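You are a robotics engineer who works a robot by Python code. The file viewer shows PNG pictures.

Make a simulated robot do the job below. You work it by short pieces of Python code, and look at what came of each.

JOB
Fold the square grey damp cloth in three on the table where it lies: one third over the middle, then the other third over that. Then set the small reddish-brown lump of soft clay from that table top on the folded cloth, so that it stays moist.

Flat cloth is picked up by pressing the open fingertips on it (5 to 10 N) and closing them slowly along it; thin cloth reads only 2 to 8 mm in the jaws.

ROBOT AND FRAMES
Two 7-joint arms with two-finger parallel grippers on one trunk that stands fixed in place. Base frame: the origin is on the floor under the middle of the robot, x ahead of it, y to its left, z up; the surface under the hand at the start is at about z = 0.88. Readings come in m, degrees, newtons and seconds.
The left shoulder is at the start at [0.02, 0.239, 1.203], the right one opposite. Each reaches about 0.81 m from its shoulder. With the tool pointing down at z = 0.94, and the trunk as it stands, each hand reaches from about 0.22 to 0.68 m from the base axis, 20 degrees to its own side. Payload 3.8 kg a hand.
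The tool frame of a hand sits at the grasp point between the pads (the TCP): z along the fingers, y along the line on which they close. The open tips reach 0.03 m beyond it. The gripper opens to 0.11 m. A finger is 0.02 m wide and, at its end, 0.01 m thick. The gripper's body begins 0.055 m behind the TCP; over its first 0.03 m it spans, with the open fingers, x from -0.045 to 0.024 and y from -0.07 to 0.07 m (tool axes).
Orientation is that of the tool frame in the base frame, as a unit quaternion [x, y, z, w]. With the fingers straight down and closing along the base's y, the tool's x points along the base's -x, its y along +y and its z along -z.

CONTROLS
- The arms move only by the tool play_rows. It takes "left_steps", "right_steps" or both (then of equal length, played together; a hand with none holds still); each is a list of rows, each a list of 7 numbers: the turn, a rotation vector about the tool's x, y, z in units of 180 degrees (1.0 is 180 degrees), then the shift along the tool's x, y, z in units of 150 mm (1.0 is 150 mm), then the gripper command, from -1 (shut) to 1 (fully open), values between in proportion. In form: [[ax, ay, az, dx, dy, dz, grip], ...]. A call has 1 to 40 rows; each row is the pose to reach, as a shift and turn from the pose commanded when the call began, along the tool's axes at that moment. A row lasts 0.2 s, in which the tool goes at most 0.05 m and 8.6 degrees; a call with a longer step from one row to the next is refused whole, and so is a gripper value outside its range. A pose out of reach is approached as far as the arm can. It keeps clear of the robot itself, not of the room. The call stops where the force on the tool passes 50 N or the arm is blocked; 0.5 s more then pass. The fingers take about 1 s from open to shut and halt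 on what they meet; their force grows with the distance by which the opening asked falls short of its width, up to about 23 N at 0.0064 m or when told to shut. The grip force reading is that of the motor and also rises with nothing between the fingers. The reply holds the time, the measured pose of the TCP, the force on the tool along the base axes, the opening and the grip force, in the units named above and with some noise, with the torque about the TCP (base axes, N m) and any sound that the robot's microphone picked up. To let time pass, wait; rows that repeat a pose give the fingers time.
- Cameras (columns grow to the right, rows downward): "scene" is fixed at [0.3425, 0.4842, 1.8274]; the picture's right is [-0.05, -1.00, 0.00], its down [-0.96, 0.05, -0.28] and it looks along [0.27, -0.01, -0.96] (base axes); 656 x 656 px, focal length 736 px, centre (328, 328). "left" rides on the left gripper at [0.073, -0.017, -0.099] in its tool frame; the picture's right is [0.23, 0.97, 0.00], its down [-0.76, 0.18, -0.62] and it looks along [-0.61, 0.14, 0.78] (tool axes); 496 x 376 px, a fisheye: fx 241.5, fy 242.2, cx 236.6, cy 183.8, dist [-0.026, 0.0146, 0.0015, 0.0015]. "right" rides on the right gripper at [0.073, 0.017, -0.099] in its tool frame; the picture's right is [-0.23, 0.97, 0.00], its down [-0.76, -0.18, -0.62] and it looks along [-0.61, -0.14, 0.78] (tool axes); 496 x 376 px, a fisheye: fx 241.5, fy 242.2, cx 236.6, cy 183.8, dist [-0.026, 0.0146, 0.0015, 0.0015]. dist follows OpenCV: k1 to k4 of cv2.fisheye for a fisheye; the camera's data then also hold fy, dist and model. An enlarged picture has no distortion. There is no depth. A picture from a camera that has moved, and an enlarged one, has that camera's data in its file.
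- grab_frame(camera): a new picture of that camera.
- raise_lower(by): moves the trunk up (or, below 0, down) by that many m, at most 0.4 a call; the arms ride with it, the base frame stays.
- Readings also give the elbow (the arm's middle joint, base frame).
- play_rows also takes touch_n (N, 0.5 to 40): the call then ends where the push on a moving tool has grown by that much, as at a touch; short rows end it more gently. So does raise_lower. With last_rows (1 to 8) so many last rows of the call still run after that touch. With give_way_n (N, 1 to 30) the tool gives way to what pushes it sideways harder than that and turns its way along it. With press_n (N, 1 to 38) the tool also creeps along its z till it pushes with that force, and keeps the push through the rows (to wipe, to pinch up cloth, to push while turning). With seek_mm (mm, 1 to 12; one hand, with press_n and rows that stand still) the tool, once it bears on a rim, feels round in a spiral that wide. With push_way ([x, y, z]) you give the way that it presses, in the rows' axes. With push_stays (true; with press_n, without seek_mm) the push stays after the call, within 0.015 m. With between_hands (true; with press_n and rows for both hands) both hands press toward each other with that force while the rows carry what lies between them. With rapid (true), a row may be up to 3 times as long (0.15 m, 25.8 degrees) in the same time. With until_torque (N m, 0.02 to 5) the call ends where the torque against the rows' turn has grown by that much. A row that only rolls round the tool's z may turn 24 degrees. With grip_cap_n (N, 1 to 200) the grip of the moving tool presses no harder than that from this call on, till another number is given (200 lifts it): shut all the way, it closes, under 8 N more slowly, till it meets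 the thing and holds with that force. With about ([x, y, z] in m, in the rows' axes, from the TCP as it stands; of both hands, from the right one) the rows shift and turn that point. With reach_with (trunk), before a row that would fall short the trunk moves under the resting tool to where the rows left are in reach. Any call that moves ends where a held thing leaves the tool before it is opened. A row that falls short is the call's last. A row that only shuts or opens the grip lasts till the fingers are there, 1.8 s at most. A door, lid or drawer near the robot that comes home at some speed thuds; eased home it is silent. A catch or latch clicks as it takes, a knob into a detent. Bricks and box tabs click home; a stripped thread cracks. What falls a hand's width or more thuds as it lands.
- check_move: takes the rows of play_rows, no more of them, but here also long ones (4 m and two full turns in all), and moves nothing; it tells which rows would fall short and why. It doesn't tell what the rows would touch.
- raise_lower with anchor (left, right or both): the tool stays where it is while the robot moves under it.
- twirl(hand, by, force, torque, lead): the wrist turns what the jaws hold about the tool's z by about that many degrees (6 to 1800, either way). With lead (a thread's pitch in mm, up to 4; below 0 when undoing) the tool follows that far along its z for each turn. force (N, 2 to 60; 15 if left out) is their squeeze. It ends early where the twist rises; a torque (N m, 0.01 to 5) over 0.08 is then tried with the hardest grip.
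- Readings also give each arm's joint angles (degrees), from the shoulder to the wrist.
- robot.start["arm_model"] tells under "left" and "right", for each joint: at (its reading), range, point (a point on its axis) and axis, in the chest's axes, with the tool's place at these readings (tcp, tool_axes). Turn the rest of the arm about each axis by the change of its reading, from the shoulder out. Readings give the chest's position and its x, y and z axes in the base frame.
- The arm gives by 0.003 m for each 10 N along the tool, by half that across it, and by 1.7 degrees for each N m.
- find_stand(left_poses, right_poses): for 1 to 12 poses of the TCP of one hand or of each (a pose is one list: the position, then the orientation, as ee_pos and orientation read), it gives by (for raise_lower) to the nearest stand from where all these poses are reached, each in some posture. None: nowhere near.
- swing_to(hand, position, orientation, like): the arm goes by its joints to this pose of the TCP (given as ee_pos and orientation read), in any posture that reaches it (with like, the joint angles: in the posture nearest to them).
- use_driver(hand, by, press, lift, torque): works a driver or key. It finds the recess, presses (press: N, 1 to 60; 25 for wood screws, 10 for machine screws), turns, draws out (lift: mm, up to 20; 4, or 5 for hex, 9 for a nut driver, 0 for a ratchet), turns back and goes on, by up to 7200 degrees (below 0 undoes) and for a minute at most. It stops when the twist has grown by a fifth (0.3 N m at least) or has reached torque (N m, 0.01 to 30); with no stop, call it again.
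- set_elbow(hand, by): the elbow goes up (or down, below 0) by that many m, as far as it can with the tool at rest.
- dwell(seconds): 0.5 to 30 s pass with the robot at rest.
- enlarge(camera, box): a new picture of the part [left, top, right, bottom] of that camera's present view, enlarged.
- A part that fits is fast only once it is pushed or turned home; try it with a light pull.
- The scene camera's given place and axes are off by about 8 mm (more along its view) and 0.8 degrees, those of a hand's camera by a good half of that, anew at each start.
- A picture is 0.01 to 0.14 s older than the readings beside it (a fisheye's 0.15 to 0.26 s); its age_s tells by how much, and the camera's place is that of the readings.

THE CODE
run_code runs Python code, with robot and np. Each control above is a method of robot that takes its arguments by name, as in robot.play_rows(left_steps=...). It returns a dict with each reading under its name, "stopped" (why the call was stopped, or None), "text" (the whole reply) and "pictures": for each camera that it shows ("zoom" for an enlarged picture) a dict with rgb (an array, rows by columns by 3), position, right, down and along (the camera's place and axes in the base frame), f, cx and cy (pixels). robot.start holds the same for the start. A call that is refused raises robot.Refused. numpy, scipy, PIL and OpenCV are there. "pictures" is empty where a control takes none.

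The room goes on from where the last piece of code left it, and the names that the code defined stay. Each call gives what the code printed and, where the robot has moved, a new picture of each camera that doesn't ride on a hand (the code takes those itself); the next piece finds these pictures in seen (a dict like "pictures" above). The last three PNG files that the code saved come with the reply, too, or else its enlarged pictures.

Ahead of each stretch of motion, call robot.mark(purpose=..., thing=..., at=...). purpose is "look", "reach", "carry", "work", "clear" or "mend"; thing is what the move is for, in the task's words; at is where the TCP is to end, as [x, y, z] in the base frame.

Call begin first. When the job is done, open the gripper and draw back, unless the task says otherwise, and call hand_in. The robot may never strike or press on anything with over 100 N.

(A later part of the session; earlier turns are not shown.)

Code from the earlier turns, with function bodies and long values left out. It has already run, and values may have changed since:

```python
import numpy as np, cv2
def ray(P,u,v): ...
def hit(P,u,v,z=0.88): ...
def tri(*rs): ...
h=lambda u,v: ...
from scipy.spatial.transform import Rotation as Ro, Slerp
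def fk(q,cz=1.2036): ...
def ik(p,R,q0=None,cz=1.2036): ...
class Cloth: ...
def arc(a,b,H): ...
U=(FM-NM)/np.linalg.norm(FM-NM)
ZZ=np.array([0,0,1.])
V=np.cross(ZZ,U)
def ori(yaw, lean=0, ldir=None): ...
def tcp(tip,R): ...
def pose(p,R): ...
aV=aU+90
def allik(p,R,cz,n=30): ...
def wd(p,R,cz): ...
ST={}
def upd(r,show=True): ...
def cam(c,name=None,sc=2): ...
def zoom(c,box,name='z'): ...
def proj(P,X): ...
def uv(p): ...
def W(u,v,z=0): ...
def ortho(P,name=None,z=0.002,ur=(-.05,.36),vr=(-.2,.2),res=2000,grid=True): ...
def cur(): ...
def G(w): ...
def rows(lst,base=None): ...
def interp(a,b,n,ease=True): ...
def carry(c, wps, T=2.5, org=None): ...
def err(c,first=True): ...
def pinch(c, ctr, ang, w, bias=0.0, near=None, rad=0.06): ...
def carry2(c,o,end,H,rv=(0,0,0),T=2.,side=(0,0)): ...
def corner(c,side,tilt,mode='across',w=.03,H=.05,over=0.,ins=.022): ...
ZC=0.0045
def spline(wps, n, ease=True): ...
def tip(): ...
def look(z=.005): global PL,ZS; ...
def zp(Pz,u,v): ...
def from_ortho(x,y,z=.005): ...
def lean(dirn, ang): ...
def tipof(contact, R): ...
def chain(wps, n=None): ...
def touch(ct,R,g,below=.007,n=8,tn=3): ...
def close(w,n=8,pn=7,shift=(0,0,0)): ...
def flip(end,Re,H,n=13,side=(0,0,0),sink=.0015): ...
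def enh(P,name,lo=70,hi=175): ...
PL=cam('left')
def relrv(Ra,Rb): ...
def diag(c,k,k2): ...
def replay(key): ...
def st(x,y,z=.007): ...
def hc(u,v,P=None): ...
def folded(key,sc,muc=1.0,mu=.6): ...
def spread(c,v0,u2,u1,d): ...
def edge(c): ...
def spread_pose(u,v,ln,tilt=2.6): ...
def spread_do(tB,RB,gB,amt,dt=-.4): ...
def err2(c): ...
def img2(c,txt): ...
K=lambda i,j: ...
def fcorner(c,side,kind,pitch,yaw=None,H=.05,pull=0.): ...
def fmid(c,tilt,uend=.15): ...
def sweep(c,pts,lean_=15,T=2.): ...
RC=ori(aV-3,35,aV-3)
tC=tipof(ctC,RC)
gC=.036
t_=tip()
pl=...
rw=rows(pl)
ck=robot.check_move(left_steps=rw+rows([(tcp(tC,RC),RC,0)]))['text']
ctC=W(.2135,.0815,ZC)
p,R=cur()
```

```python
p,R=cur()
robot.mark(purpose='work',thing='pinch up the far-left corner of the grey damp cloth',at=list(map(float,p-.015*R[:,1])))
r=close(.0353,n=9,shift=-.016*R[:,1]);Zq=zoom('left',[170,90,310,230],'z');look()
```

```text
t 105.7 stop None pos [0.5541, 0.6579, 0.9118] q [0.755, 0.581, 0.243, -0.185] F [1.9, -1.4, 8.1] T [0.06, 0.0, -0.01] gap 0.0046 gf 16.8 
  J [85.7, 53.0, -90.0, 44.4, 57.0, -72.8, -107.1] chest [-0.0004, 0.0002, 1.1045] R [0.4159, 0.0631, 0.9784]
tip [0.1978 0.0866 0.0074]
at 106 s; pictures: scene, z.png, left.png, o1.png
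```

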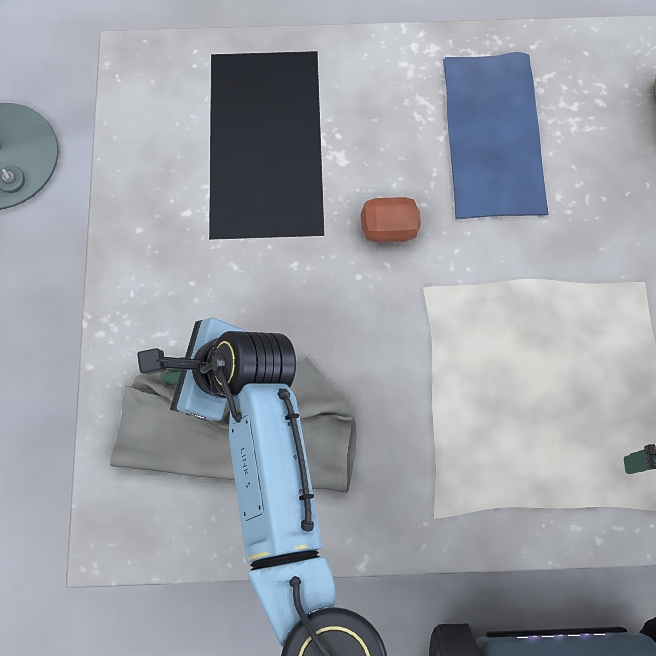

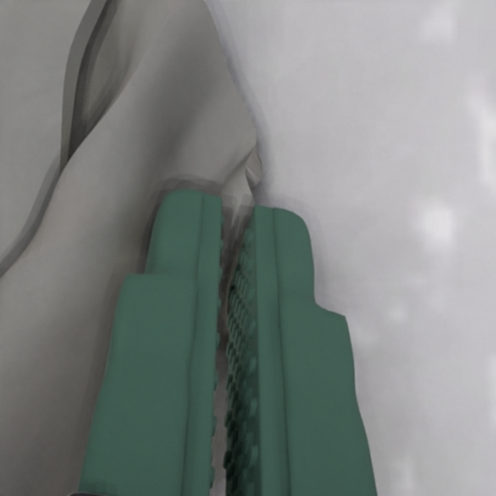

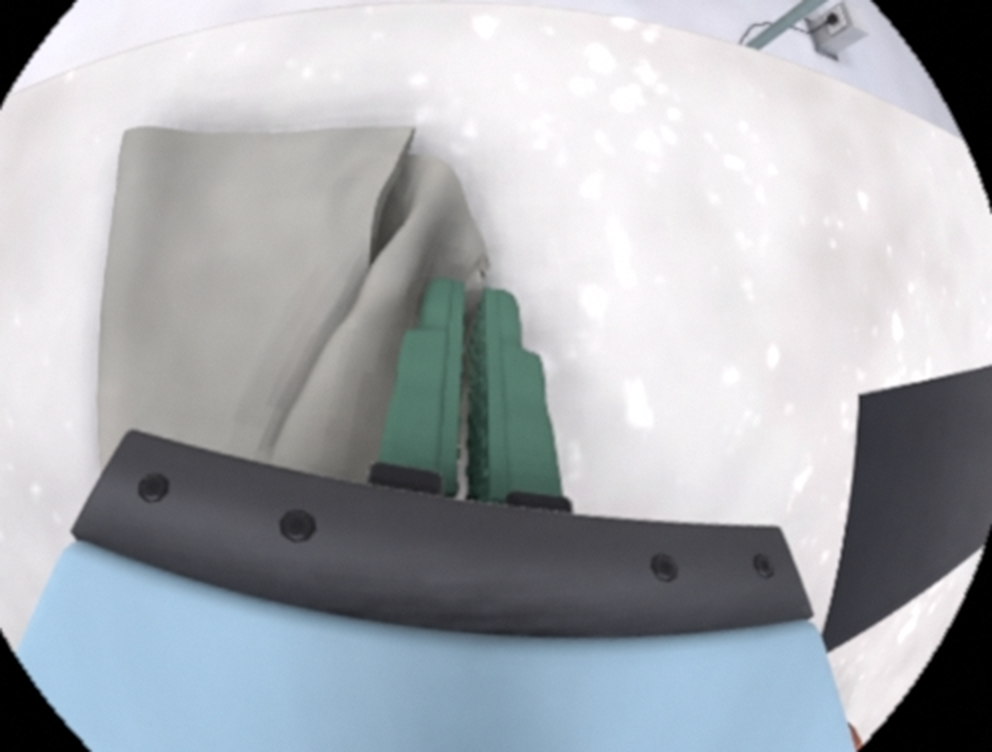

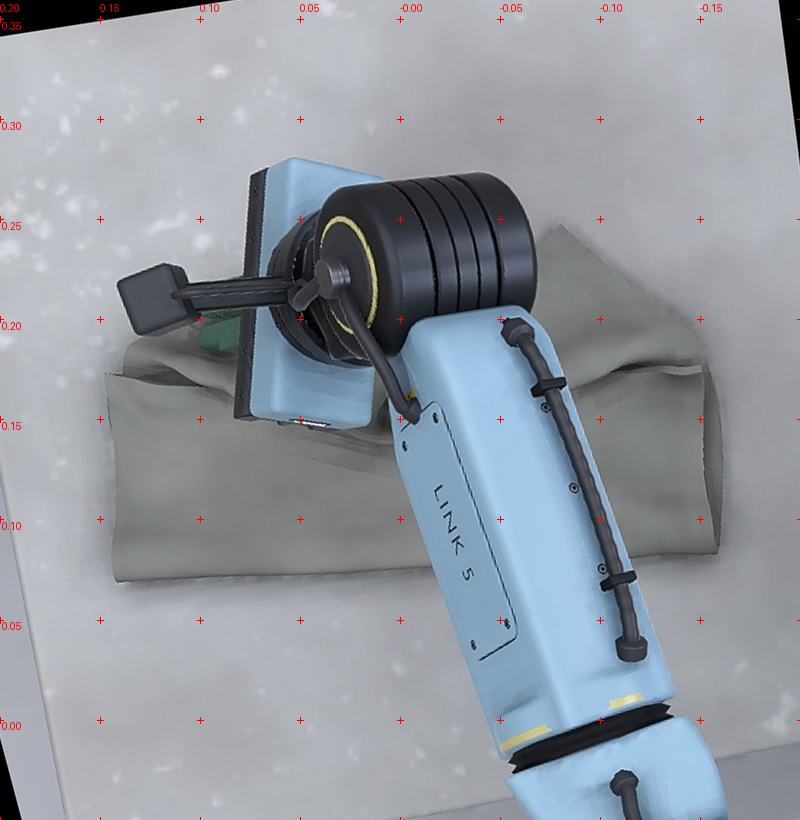

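```python
BODY=np.array([[x,y,z] for x in (-.045,.024) for y in (-.07,.07) for z in (-.055,-.085)]+[[x,y,z] for x in (.07,.1) for y in (-.035,0) for z in (-.088,-.13)])
def clear(p,R):
    X=p+BODY@R.T;k=X[:,2].argmin();return uv(X[k]).round(3),BODY[k]
for yw,ln,tl in [(-38,33,40),(-38,28,35),(-38,25,30),(-30,22,38),(-35,20,35)]:
    a=aV-3+yw;xd=np.array([np.cos(np.radians(a)),np.sin(np.radians(a)),0])
    Re=Ro.from_rotvec(xd*np.radians(-tl)).as_matrix()@ori(a,ln,a);te=W(.121,.113,.019)+.008*Re[:,0];pe=tcp(te,Re)
    q,e=ik(pe,Re,np.array(ST['left_joint angles']),1.104);print(yw,ln,tl,clear(pe,Re),q.round(0),round(e,1),round(wd(pe,Re,1.104),3),uv(pe-.19*Re[:,2]).round(3))
```

```text
-38 33 40 (array([0.005, 0.111, 0.013]), array([-0.045, -0.07 , -0.055])) [  27.   68.    1.   52.   90.  -63. -170.] 9.2 0.593 [-0.045  0.107  0.164]
-38 28 35 (array([0.005, 0.118, 0.026]), array([-0.045, -0.07 , -0.055])) [  39.   70.  -14.   48.   90.  -67. -170.] 13.5 0.605 [-0.028  0.115  0.181]
-38 25 30 (array([0.007, 0.12 , 0.037]), array([-0.045, -0.07 , -0.055])) [  50.   72.  -28.   46.   90.  -68. -170.] 14.4 0.61 [-0.012  0.115  0.195]
-30 22 38 (array([0.005, 0.109, 0.027]), array([-0.045, -0.07 , -0.055])) [  48.   68.  -18.   40.   90.  -71. -170.] 5.1 0.609 [-0.027  0.12   0.182]
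-35 20 35 (array([0.006, 0.122, 0.034]), array([-0.045, -0.07 , -0.055])) [  52.   69.  -25.   41.   90.  -73. -170.] 20.8 0.626 [-0.015  0.134  0.191]
at 106 s; pictures: none, as the robot has not moved
```

```python
def endpose(yw,ln,tl,ct):
    a=aV-3+yw;xd=np.array([np.cos(np.radians(a)),np.sin(np.radians(a)),0])
    Re=Ro.from_rotvec(xd*np.radians(-tl)).as_matrix()@ori(a,ln,a);return ct+.008*Re[:,0],Re
for yw,ln,tl in [(-20,28,38),(-15,28,38),(-10,25,38),(-25,32,35),(-20,33,35)]:
    te,Re=endpose(yw,ln,tl,W(.121,.113,.019));pe=tcp(te,Re);pl,rw=flip(te,Re,.04,n=12)
    q,e=ik(pe,Re,np.array(ST['left_joint angles']),1.104);print(yw,ln,tl,clear(pe,Re),q.round(0),round(e,1),round(wd(pe,Re,1.104),3),robot.check_move(left_steps=rw)['text'])
```

```text
-20 28 38 (array([0.009, 0.082, 0.021]), array([-0.045, -0.07 , -0.055])) [  76.   85.  -84.   61.  113.  -40. -150.] 0.0 0.565 every row is in reach
-15 28 38 (array([0.012, 0.072, 0.021]), array([-0.045, -0.07 , -0.055])) [  79.   86.  -87.   65.  105.  -37. -138.] 0.0 0.555 every row is in reach
-10 25 38 (array([0.015, 0.066, 0.024]), array([-0.045, -0.07 , -0.055])) [  79.   86.  -87.   65.  102.  -39. -132.] 0.0 0.555 every row is in reach
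-25 32 35 (array([0.008, 0.087, 0.022]), array([-0.045, -0.07 , -0.055])) [  77.   85.  -85.   62.  111.  -39. -152.] 0.0 0.561 every row is in reach
-20 33 35 (array([0.011, 0.076, 0.021]), array([-0.045, -0.07 , -0.055])) [  80.   87.  -89.   68.  100.  -35. -137.] 0.0 0.548 every row is in reach
at 106 s; pictures: scene
```

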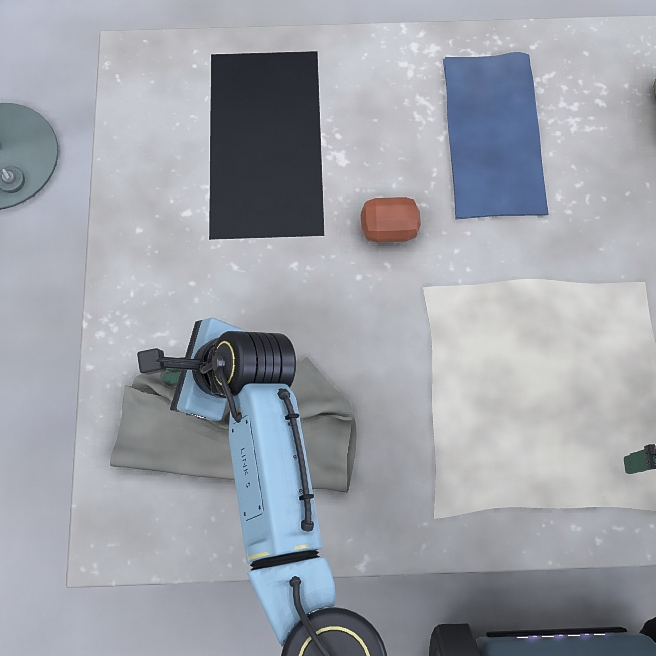

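```python
te,Re=endpose(-22,28,37,W(.121,.113,.020));pl,rw=flip(te,Re,.032,n=12,side=.006*V)
ck=robot.check_move(left_steps=rw)['text'];print(ck)
if 'every row' in ck:
    robot.mark(purpose='work',thing='turn the far-left corner of the grey damp cloth over the first third',at=list(map(float,pl[-1][0])))
    r=upd(robot.play_rows(left_steps=rw));print(uv(tip()),r['left_elbow']);look(.009)
```

```text
every row is in reach
t 108.6 stop None pos [0.4692, 0.7229, 0.9234] q [0.787, 0.485, 0.341, 0.172] F [0.4, 0.8, 0.4] T [-0.02, 0.06, 0.0] gap 0.0039 gf 16.3 
  J [71.0, 84.1, -77.5, 58.7, 113.5, -42.7, -153.1] chest [-0.0009, -0.0001, 1.1041] R [0.4169, 0.0634, 0.9777]
[0.12075339 0.12172036 0.02214788] [0.0817, 0.556, 1.0941]
at 109 s; pictures: scene, left.png, o1.png
```

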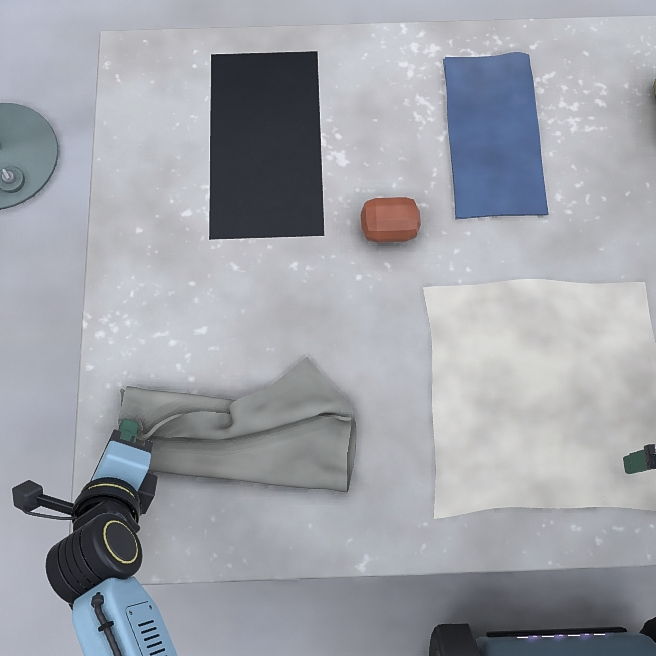

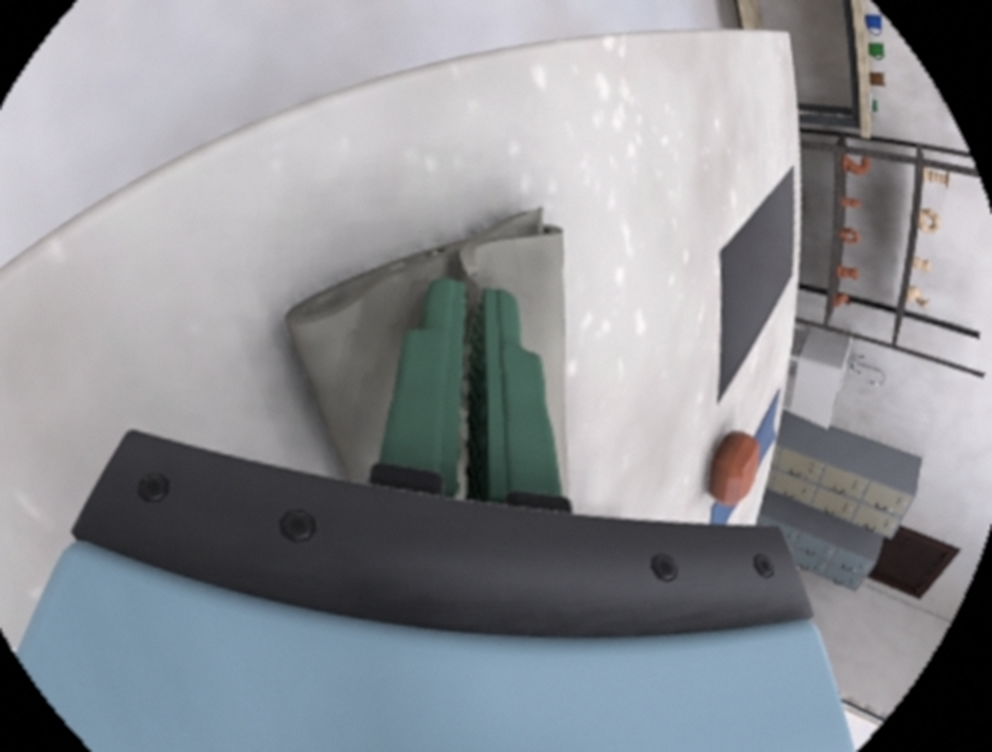

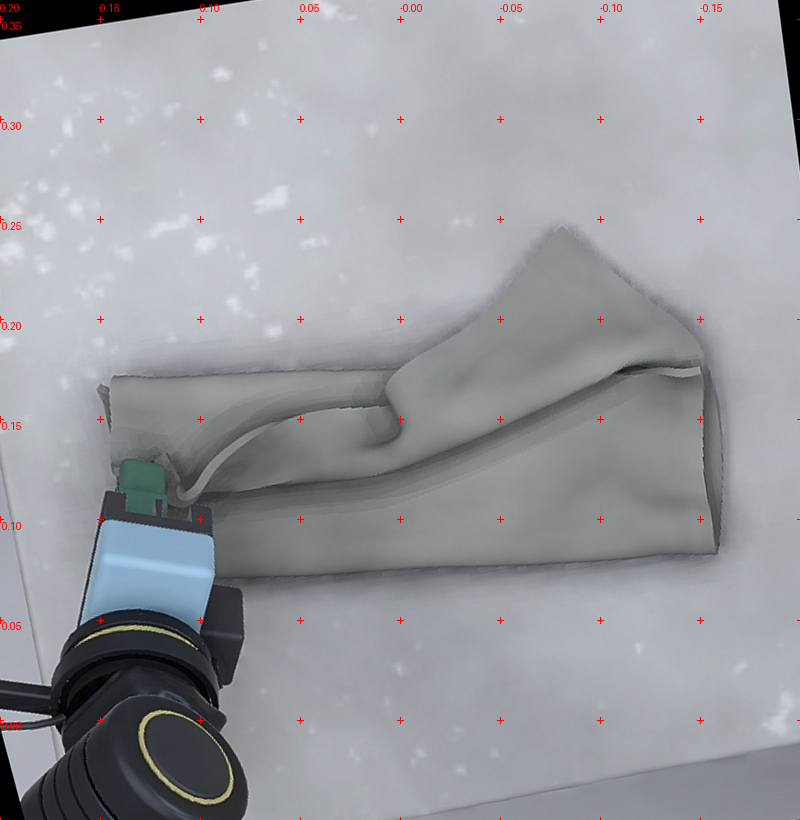

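```python
RG_=lean(2,4);ctG=W(.227,-.083,ZC);tG=ctG.copy();gG=.028
p,R=cur();t_=tip();zt=R[:,2]
rel=[(p,R,G(.016)),(p-.008*zt+.002*ZZ,R,G(.026))]
t1=t_-.008*zt+.002*ZZ;sl=Slerp([0,1],Ro.from_matrix([R,RG_]))
wps=[(t1,R,G(.026)),(t1-.028*zt+.016*ZZ,R,G(gG)),(W(.16,.02,.08),sl(.5).as_matrix(),G(gG)),(tG+.05*ZZ+.008*V,sl(.94).as_matrix(),G(gG)),(tG+.028*ZZ,RG_,G(gG))]
pl=rel+chain(wps);rw=rows(pl);ck=robot.check_move(left_steps=rw+rows([(tcp(tG,RG_),RG_,0)]))['text'];print(len(rw),ck,min(clear(a,b)[0][2] for a,b,_ in pl))
if 'every row' in ck:
    robot.mark(purpose='reach',thing='far-right corner of the grey damp cloth',at=list(map(float,tcp(tG,RG_))))
    r=upd(robot.play_rows(left_steps=rw));print(uv(tip()),r['left_elbow']);look(.009)
```

```text
20 every row is in reach 0.024
t 114.0 stop None pos [0.5508, 0.5032, 0.9418] q [0.084, 0.996, -0.001, 0.034] F [0.1, -1.2, -0.4] T [0.01, 0.01, 0.0] gap 0.0274 gf 0.1 
  J [82.9, 51.3, -68.9, 52.6, 77.4, -95.6, -10.2] chest [0.0016, 0.0005, 1.1048] R [0.4169, 0.0634, 0.9778]
[ 0.22666629 -0.08286988  0.0318694 ] [0.2412, 0.4749, 1.0885]
at 114 s; pictures: scene, left.png, o1.png
```

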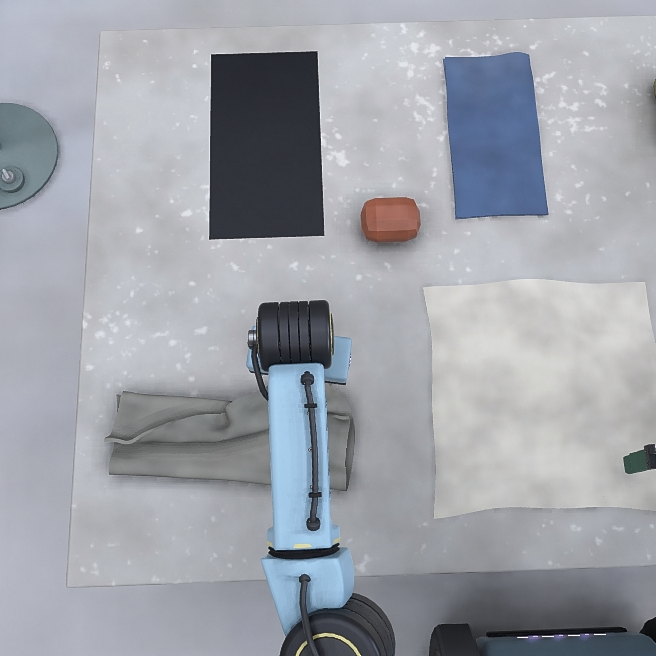

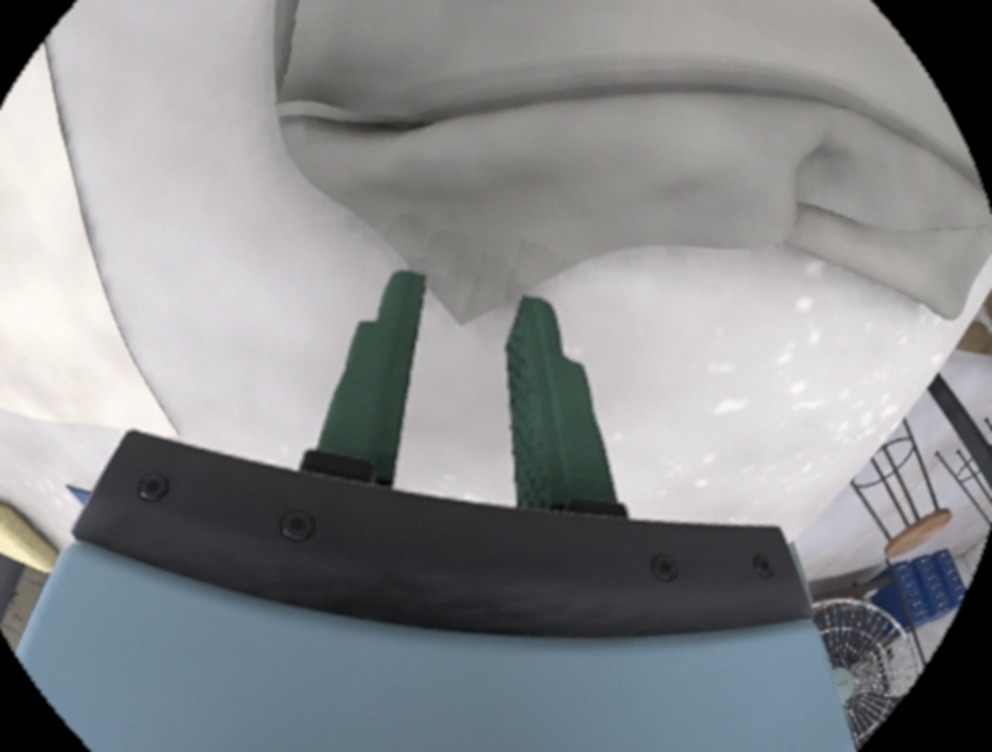

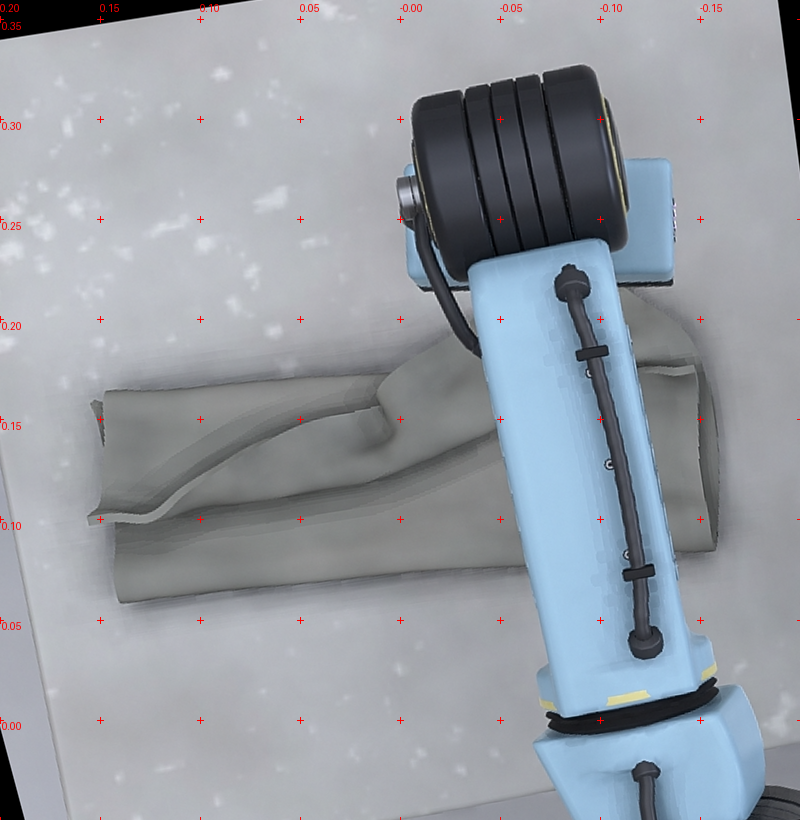

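```python
E=[uv(hit(PL,*h(p[0]+2,p[1]-10),z=.885)) for p in [(461,324),(400,255),(350,210),(540,283),(600,255)]];print(np.round(E,4))
tp=E[0];a1=E[1]-tp;a2=E[3]-tp;dg=a1/np.linalg.norm(a1)+a2/np.linalg.norm(a2);dg/=np.linalg.norm(dg);an=np.degrees(np.arctan2(-dg[1],-dg[0]));print(an)
RG_=lean(float(np.clip(an,-4,8)),3);tG=W(*(tp+.019*dg)[:2],ZC)
p,Rc=cur();a=tcp(tG,RG_)
pl=[((p+a+.008*ZZ)/2*np.array([0,0,1])+a*np.array([1,1,0]),RG_,G(gG))]+interp((a+.008*ZZ,RG_,G(gG)),(a-.007*ZZ,RG_,G(gG)),5,False)
r=upd(robot.play_rows(left_steps=rows(pl),touch_n=3));print(uv(tip()));Zq=zoom('left',[170,90,310,230],'z')
```

```text
[[ 0.2524 -0.0803  0.005 ]
 [ 0.2288 -0.1085  0.005 ]
 [ 0.2155 -0.1286  0.005 ]
 [ 0.2267 -0.0574  0.005 ]
 [ 0.2091 -0.0407  0.005 ]]
4.1854480586967435
t 116.3 stop stopped in row 6 (left hand): the force on the tool changed by as much as was asked; the commanded pose now lies on the row's line, as far along as the tool got pos [0.5582, 0.5027, 0.9155] q [0.066, 0.997, -0.003, 0.026] F [0.3, 0.1, 2.3] T [0.01, 0.03, 0.01] gap 0.0273 gf 0.0 
  J [82.1, 48.6, -71.7, 47.5, 78.4, -92.5, -10.1] chest [-0.0002, 0.0004, 1.1047] R [0.4166, 0.0633, 0.9778]
[ 0.23355415 -0.08201651  0.00554114]
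at 116 s; pictures: scene, z.png
```

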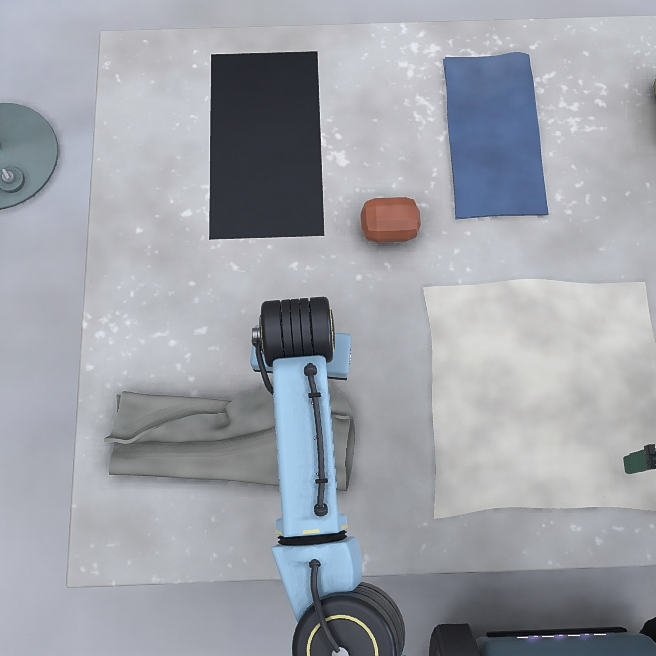

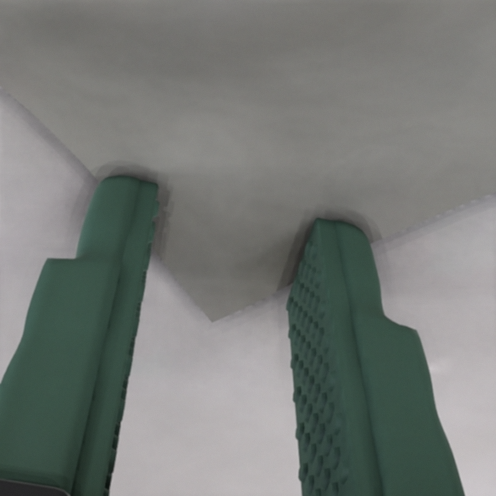

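```python
robot.mark(purpose='work',thing='pinch up the far-right corner of the grey damp cloth',at=list(map(float,cur()[0])))
r=close(.0273,n=8,pn=6);Zq=zoom('left',[170,90,310,230],'z')
```

```text
t 120.2 stop None pos [0.5586, 0.5023, 0.9138] q [0.066, 0.997, -0.001, 0.027] F [-0.3, 1.3, 8.0] T [0.03, 0.07, 0.03] gap 0.0042 gf 23.0 
  J [81.9, 48.7, -71.6, 47.7, 78.2, -92.4, -10.0] chest [-0.0005, 0.0002, 1.1047] R [0.4164, 0.063, 0.978]
tip [ 0.2341 -0.0822  0.0038]
at 120 s; pictures: scene, z.png
```

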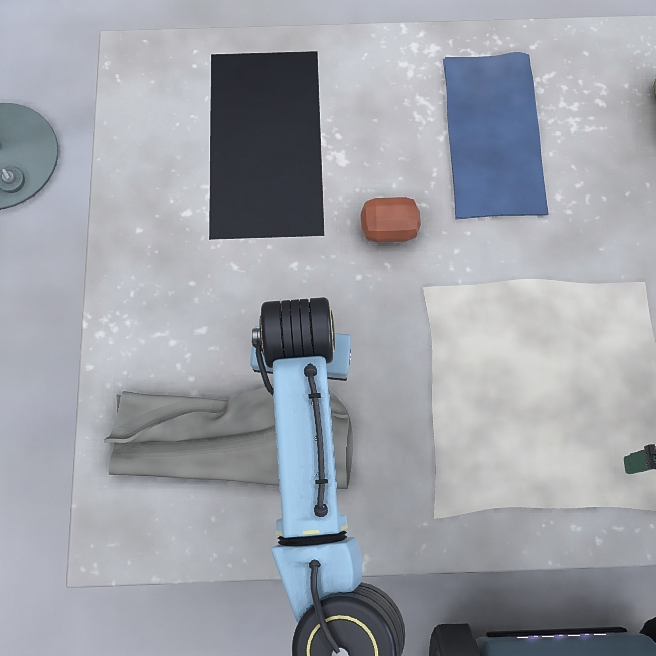

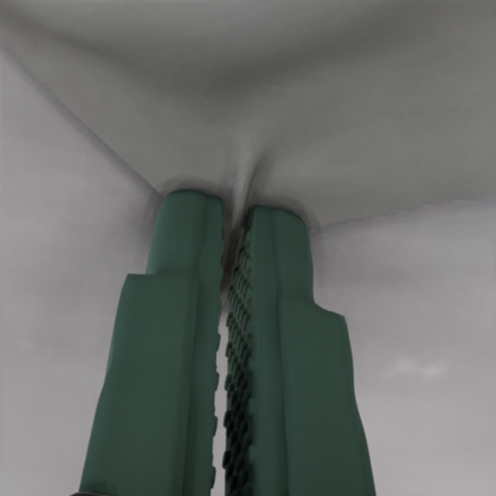

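```python
Re=lean(30,50);te=W(.117,-.135,.026);pl,rw=flip(te,Re,.039,n=15,side=-.004*V)
ck=robot.check_move(left_steps=rw)['text'];print(ck,clear(tcp(te,Re),Re))
if 'every row' in ck:
    robot.mark(purpose='work',thing='turn the far-right corner of the grey damp cloth over the first third',at=list(map(float,pl[-1][0])))
    r=upd(robot.play_rows(left_steps=rw));print(uv(tip()),r['left_elbow']);look(.012)
```

```text
every row is in reach (array([ 0.001, -0.243,  0.025]), array([ 0.1  , -0.035, -0.088]))
t 123.8 stop None pos [0.4117, 0.4683, 0.9234] q [-0.146, 0.895, 0.065, 0.416] F [-0.2, 0.2, 1.7] T [0.03, -0.03, -0.05] gap 0.0039 gf 23.2 
  J [61.2, 96.0, -75.2, 129.3, 34.6, -53.7, 74.7] chest [-0.0001, 0.0005, 1.1047] R [0.4168, 0.0634, 0.9778]
[ 0.11531056 -0.13387876  0.02404088] [0.0173, 0.5628, 1.1131]
at 124 s; pictures: scene, left.png, o1.png
```

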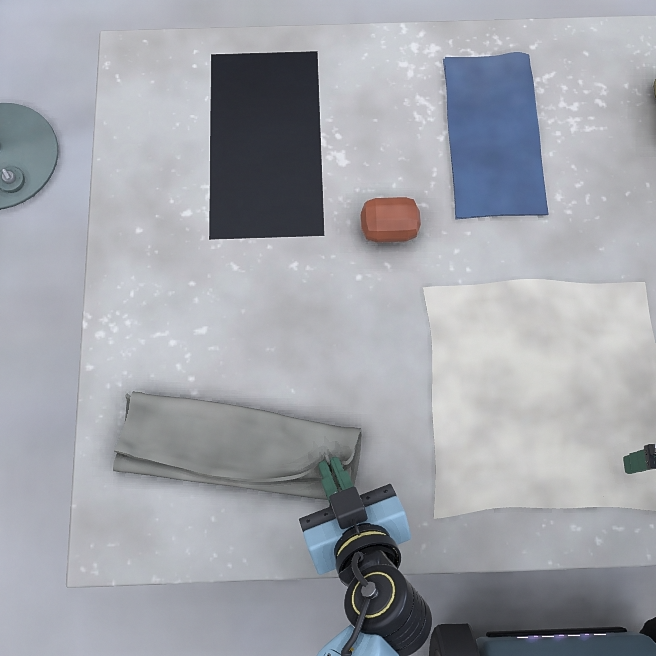

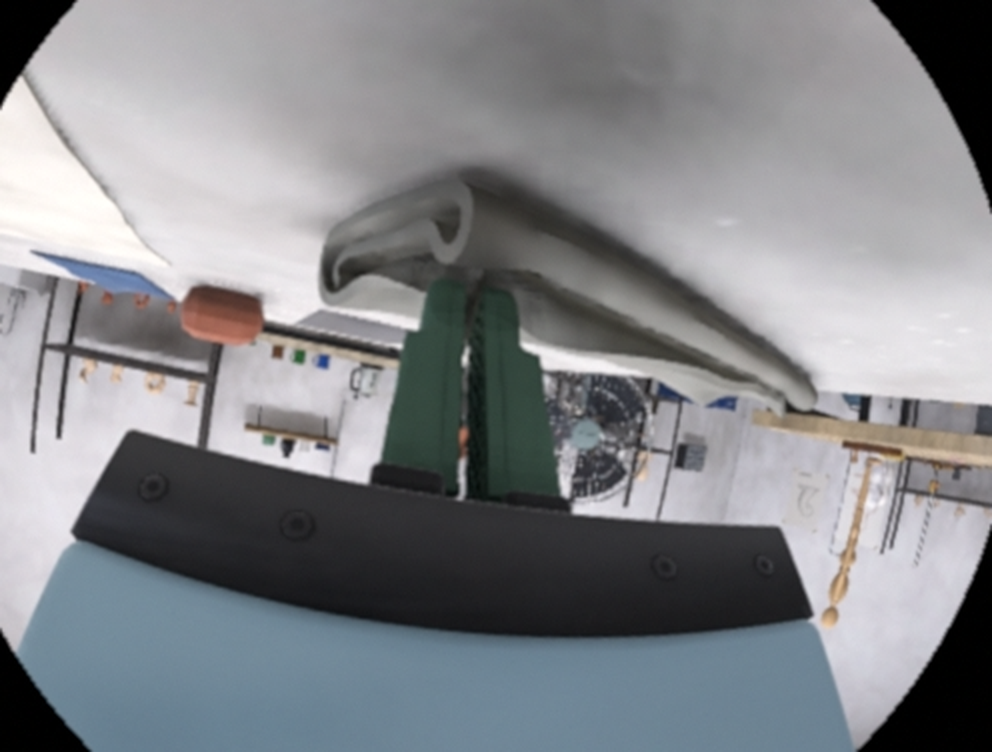

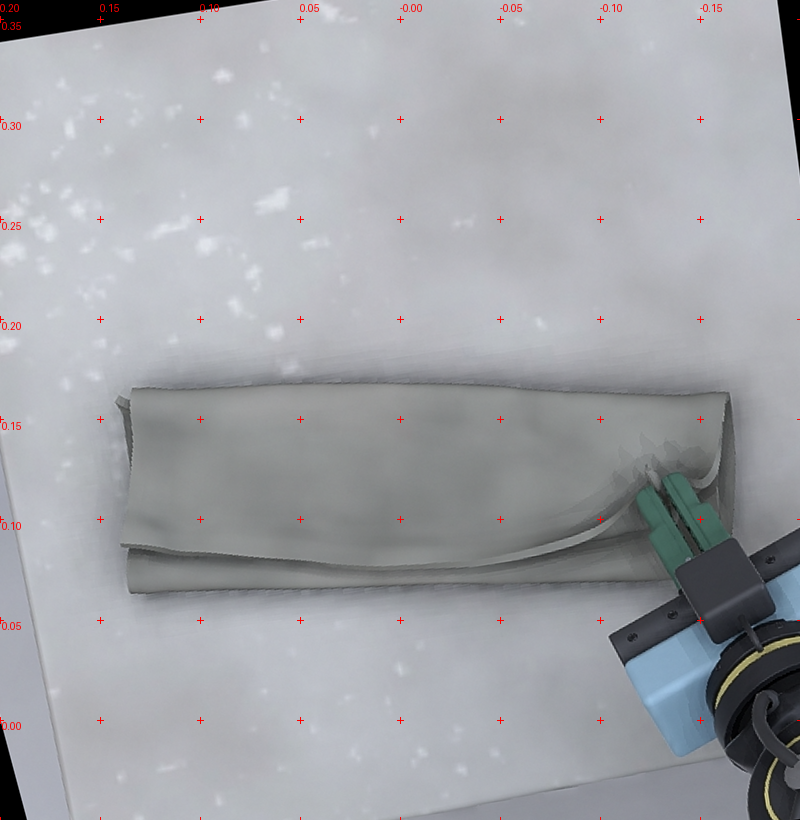

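```python
Zk=zoom('left',[80,130,140,190],'z');Zc2=zoom('scene',[335,165,445,275],'z2')
def mask(P):
    a=P['rgb'].astype(int);m=((a[...,0]-a[...,2])>28)&((a[...,0]-a[...,1])>22)
    n,lab,stt,_=cv2.connectedComponentsWithStats(m.astype('uint8'));return lab==1+stt[1:,4].argmax()
for P in (Zk,Zc2):
    m=mask(P);ys,xs=np.where(m);print(xs.min(),xs.max(),ys.min(),ys.max(),P['position'],P['f'])
m=mask(Zk);ys,xs=np.where(m);cK=(xs.mean(),ys.mean());m2=mask(Zc2);y2,x2=np.where(m2)
print(tri(ray(Zk,*cK),ray(Zc2,x2.mean(),y2.mean())))
cn=cv2.findContours(m.astype('uint8'),cv2.RETR_EXTERNAL,cv2.CHAIN_APPROX_NONE)[0][0][:,0]
pts=[]
for u_,v_ in cn:
    o,d=ray(Zk,u_,v_);pts.append(o+d*(.754-o[0])/d[0])
pts=np.array(pts);print(pts.min(0),pts.max(0))
```

```text
106 437 151 344 [0.3002 0.4133 0.9316] 1381.5
153 510 192 460 [0.3425 0.4842 1.8274] 4387.5
(array([0.75243914, 0.37913683, 0.91181706]), [0.0014, 0.0014])
[0.754      0.33938811 0.88866392] [0.754      0.42049205 0.9342343 ]
at 124 s; pictures: z.png, z2.png
```

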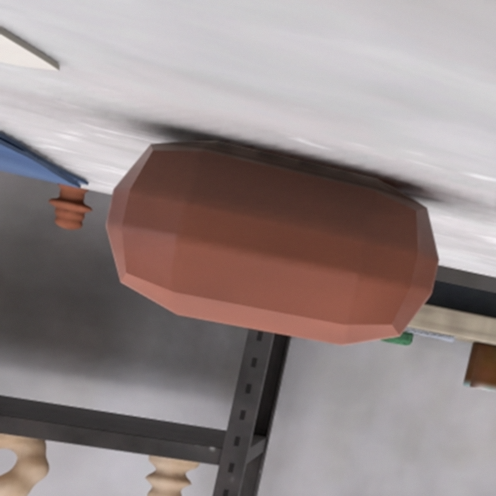

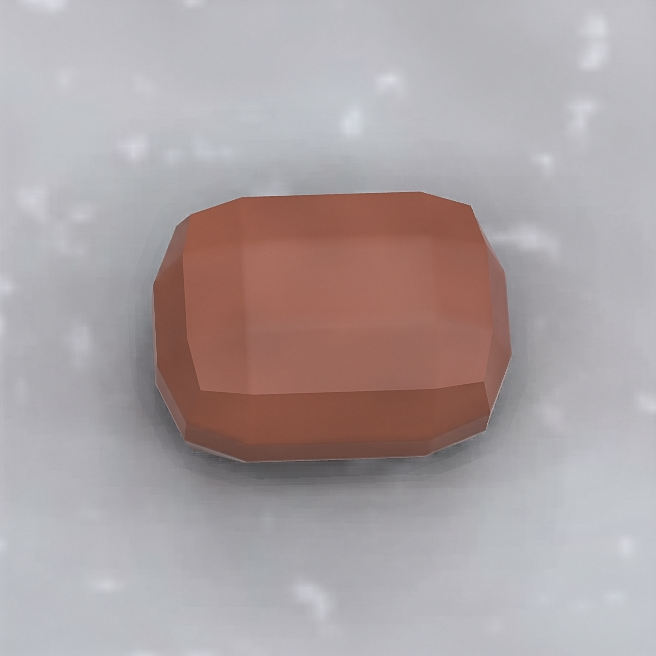

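```python
p,R=cur();t_=tip();zt=R[:,2];hb=np.array([zt[0],zt[1],0]);hb/=np.linalg.norm(hb)
R2=lean(24,47)
pl=[(p+.003*ZZ,R,G(.0075)),(p+.005*ZZ-.006*hb,R,G(.009)),(p+.007*ZZ-.016*hb,R,G(.014)),(p+.014*ZZ-.032*hb,R,G(.024)),(p+.028*ZZ-.045*hb,lean(27,48.5),G(.04)),(p+.042*ZZ-.048*hb,R2,G(.05))]
rw=rows(pl);ck=robot.check_move(left_steps=rw)['text'];print(ck)
if 'every row' in ck:
    robot.mark(purpose='clear',thing='far-right corner of the grey damp cloth',at=list(map(float,pl[-1][0])))
    r=upd(robot.play_rows(left_steps=rw));print(uv(tip()),r['left_elbow']);look(.012)
```

```text
every row is in reach
t 125.4 stop None pos [0.3676, 0.4547, 0.9676] q [-0.1, 0.911, 0.045, 0.397] F [-0.6, 0.2, 0.1] T [-0.01, -0.01, 0.02] gap 0.05 gf 0.1 
  J [65.4, 106.1, -71.4, 137.5, 49.8, -52.4, 62.1] chest [0.0, 0.0006, 1.1049] R [0.4168, 0.0635, 0.9777]
[ 0.07498466 -0.1583982   0.0671823 ] [-0.0305, 0.555, 1.1369]
at 125 s; pictures: scene, left.png, o1.png
```

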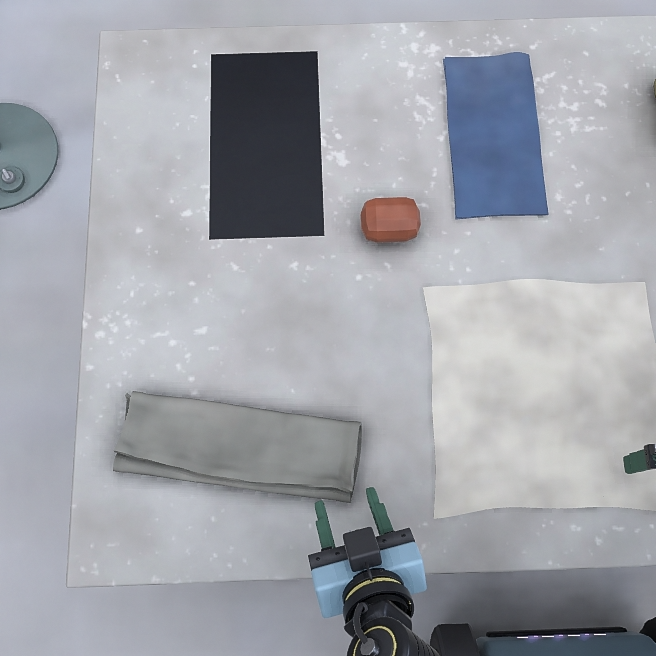

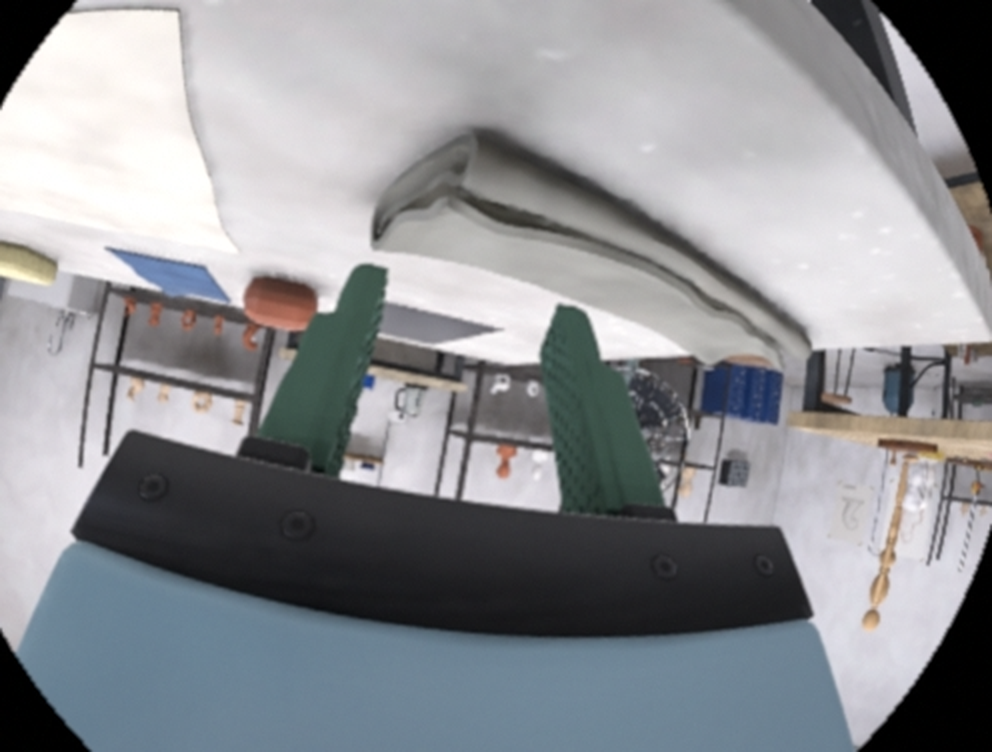

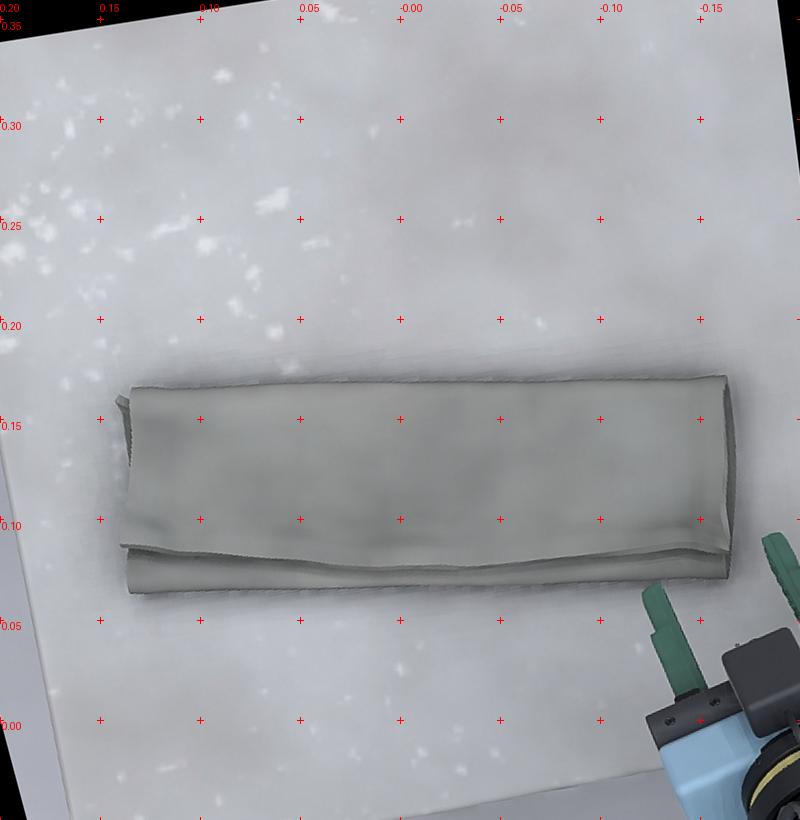

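```python
RK=ori(180,46,0);CK=np.array([.754,.380,.907]);GK=CK-.015*RK[:,2];PK=GK-.065*RK[:,2]
p,R=cur();t_=tip();tk=PK+.03*RK[:,2]
pl=chain([(t_,R,G(.05)),((t_+tk)/2+.015*ZZ,ori(185,46,5),G(.095)),(tk+np.array([-.025,.002,.014]),RK,1),(tk,RK,1)],12)
rw=rows(pl);ck=robot.check_move(left_steps=rw+rows([(GK,RK,1)]))['text'];print(ck,wd(GK,RK,1.104),clear(GK,RK))
if 'every row' in ck:
    robot.mark(purpose='reach',thing='small reddish-brown lump of soft clay',at=list(map(float,GK)))
    r=upd(robot.play_rows(left_steps=rw));print(r['left_elbow']);PL=cam('left');Zc3=zoom('scene',[320,160,460,300],'z2')
```

```text
every row is in reach 0.6057571822967625 (array([ 0.315, -0.226,  0.027]), array([ 0.1  , -0.035, -0.088]))
t 128.2 stop None pos [0.6966, 0.3751, 0.9594] q [0.003, 0.921, -0.004, 0.39] F [0.5, 0.1, 0.9] T [0.01, -0.01, 0.01] gap 0.1075 gf 0.1 
  J [76.0, 43.0, -65.2, 64.0, 59.4, -55.0, 20.9] chest [-0.0002, 0.0007, 1.1042] R [0.4167, 0.0635, 0.9779]
[0.2677, 0.4383, 1.0552]
at 128 s; pictures: scene, left.png, z2.png
```

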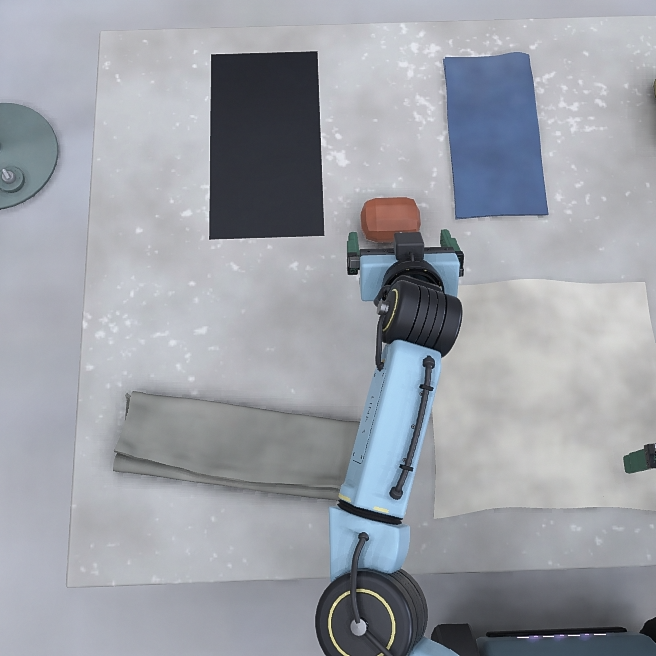

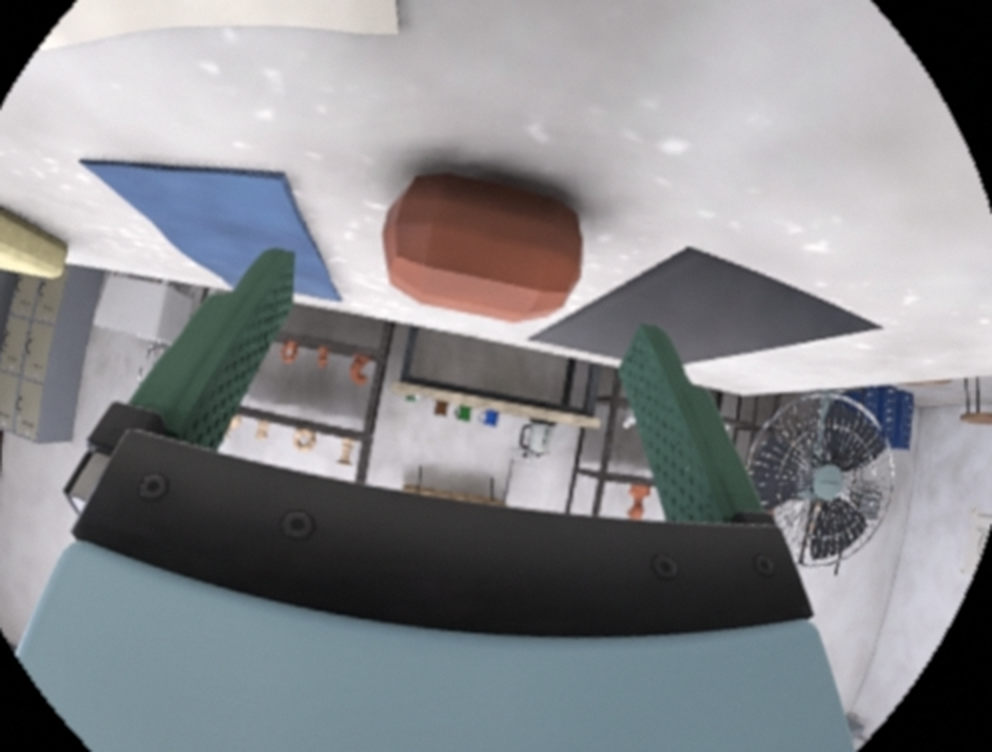

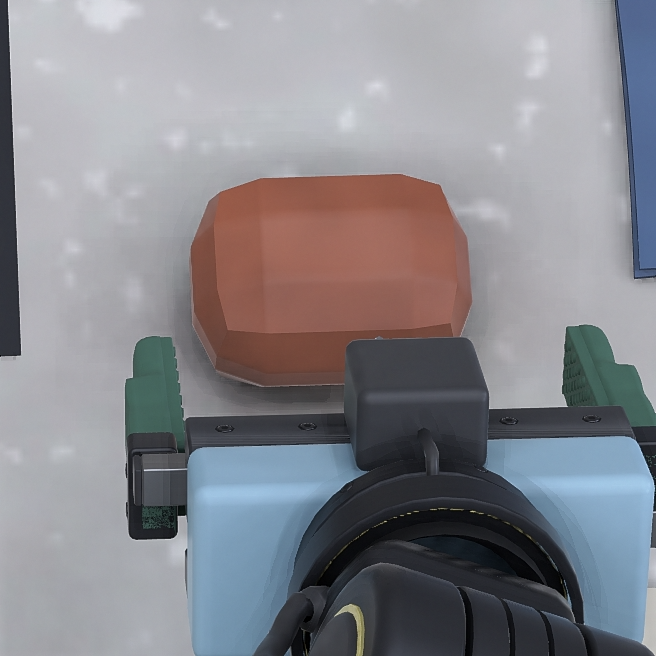

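```python
p,R=cur();offs=[]
for y,px in ((.0538,(171,338)),(-.0538,(568,328))):
    X=p+R@np.array([-.008,y,.03]);o=hit(Zc3,*px,z=X[2])-X;offs.append(o);print(X.round(4),o.round(4))
off=np.mean(offs,0)
cs=hit(Zc2,x2.mean(),y2.mean(),z=.9045)-off;print('scene',cs)
m=mask(PL) if False else None
Zk2=zoom('left',[175,60,310,195],'z');m=mask(Zk2);ys,xs=np.where(m);print(tri(ray(Zk2,xs.mean(),ys.mean()),ray(Zc2,x2.mean(),y2.mean())))
cn=cv2.findContours(m.astype('uint8'),cv2.RETR_EXTERNAL,cv2.CHAIN_APPROX_NONE)[0][0][:,0]
pts=np.array([(lambda o,d:o+d*(cs[0]-.005-o[0])/d[0])(*ray(Zk2,*c_)) for c_ in cn]);print(pts.min(0),pts.max(0),(pts.min(0)+pts.max(0))/2)
```

```text
[0.7242 0.4286 0.944 ] [-0.0016  0.0008  0.    ]
[0.7232 0.321  0.9445] [-0.0031 -0.0016  0.    ]
scene [0.75810376 0.38010398 0.9045    ]
(array([0.75359092, 0.3796716 , 0.90970922]), [0.0006, 0.0006])
[0.75310376 0.33956014 0.88197093] [0.75310376 0.42129725 0.93645491] [0.75310376 0.3804287  0.90921292]
at 128 s; pictures: z.png
```

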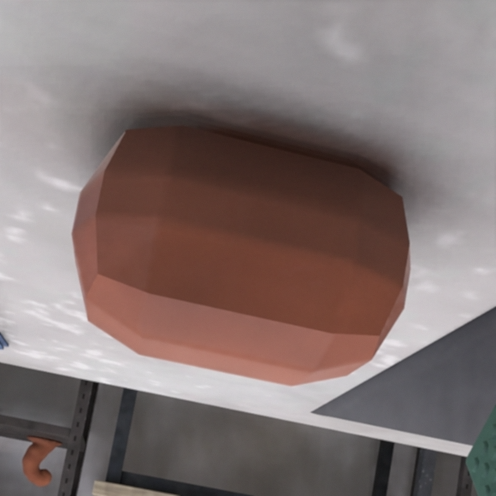

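```python
CK=np.array([.757,.380,.9075]);GK=CK-.015*RK[:,2];p,R=cur()
pl=interp((p,R,1),(GK,RK,1),6);pl=[(np.array([a[0],GK[1] if k>1 else a[1]+(GK[1]-a[1])*.5*k,a[2]]),b,g) for k,(a,b,g) in enumerate(pl)]
r=upd(robot.play_rows(left_steps=rows(pl)))
if not r['stopped'] and np.linalg.norm(np.array(r['left_ee_pos'])-GK)<.005:
    r=upd(robot.play_rows(left_steps=[[0,0,0,0,0,0,-1]],grip_cap_n=8));print(r['text'][:200])
PL=cam('left');Zc3=zoom('scene',[320,150,460,290],'z2')
```

```text
t 129.6 stop None pos [0.745, 0.3816, 0.9181] q [0.0, 0.921, 0.001, 0.391] F [-0.3, 0.1, 0.7] T [-0.02, -0.02, 0.03] gap 0.1075 gf 0.1 
  J [77.1, 29.3, -63.7, 36.1, 63.5, -46.3, 5.1] chest [0.0001, 0.0005, 1.1042] R [0.4169, 0.0633, 0.9777]
t 133.1 stop None pos [0.7446, 0.3797, 0.9185] q [-0.001, 0.92, 0.003, 0.393] F [0.3, -0.6, 0.5] T [-0.06, -0.02, 0.0] gap 0.0699 gf 5.1 
  J [77.0, 29.5, -63.8, 36.6, 62.9, -46.3, 6.0] chest [0.0, 0.0005, 1.1042] R [0.4168, 0.0634, 0.9778]
time_s: 133.1
left_ee_pos: [0.7446, 0.3797, 0.9185]
left_orientation: [-0.001, 0.92, 0.003, 0.393]
left_contact_force: [0.3, -0.6, 0.5]
left_mean force: [0.07, -0.42, 0.07]
left_wrist_torque: [-0.06,
at 133 s; pictures: scene, left.png, z2.png
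```

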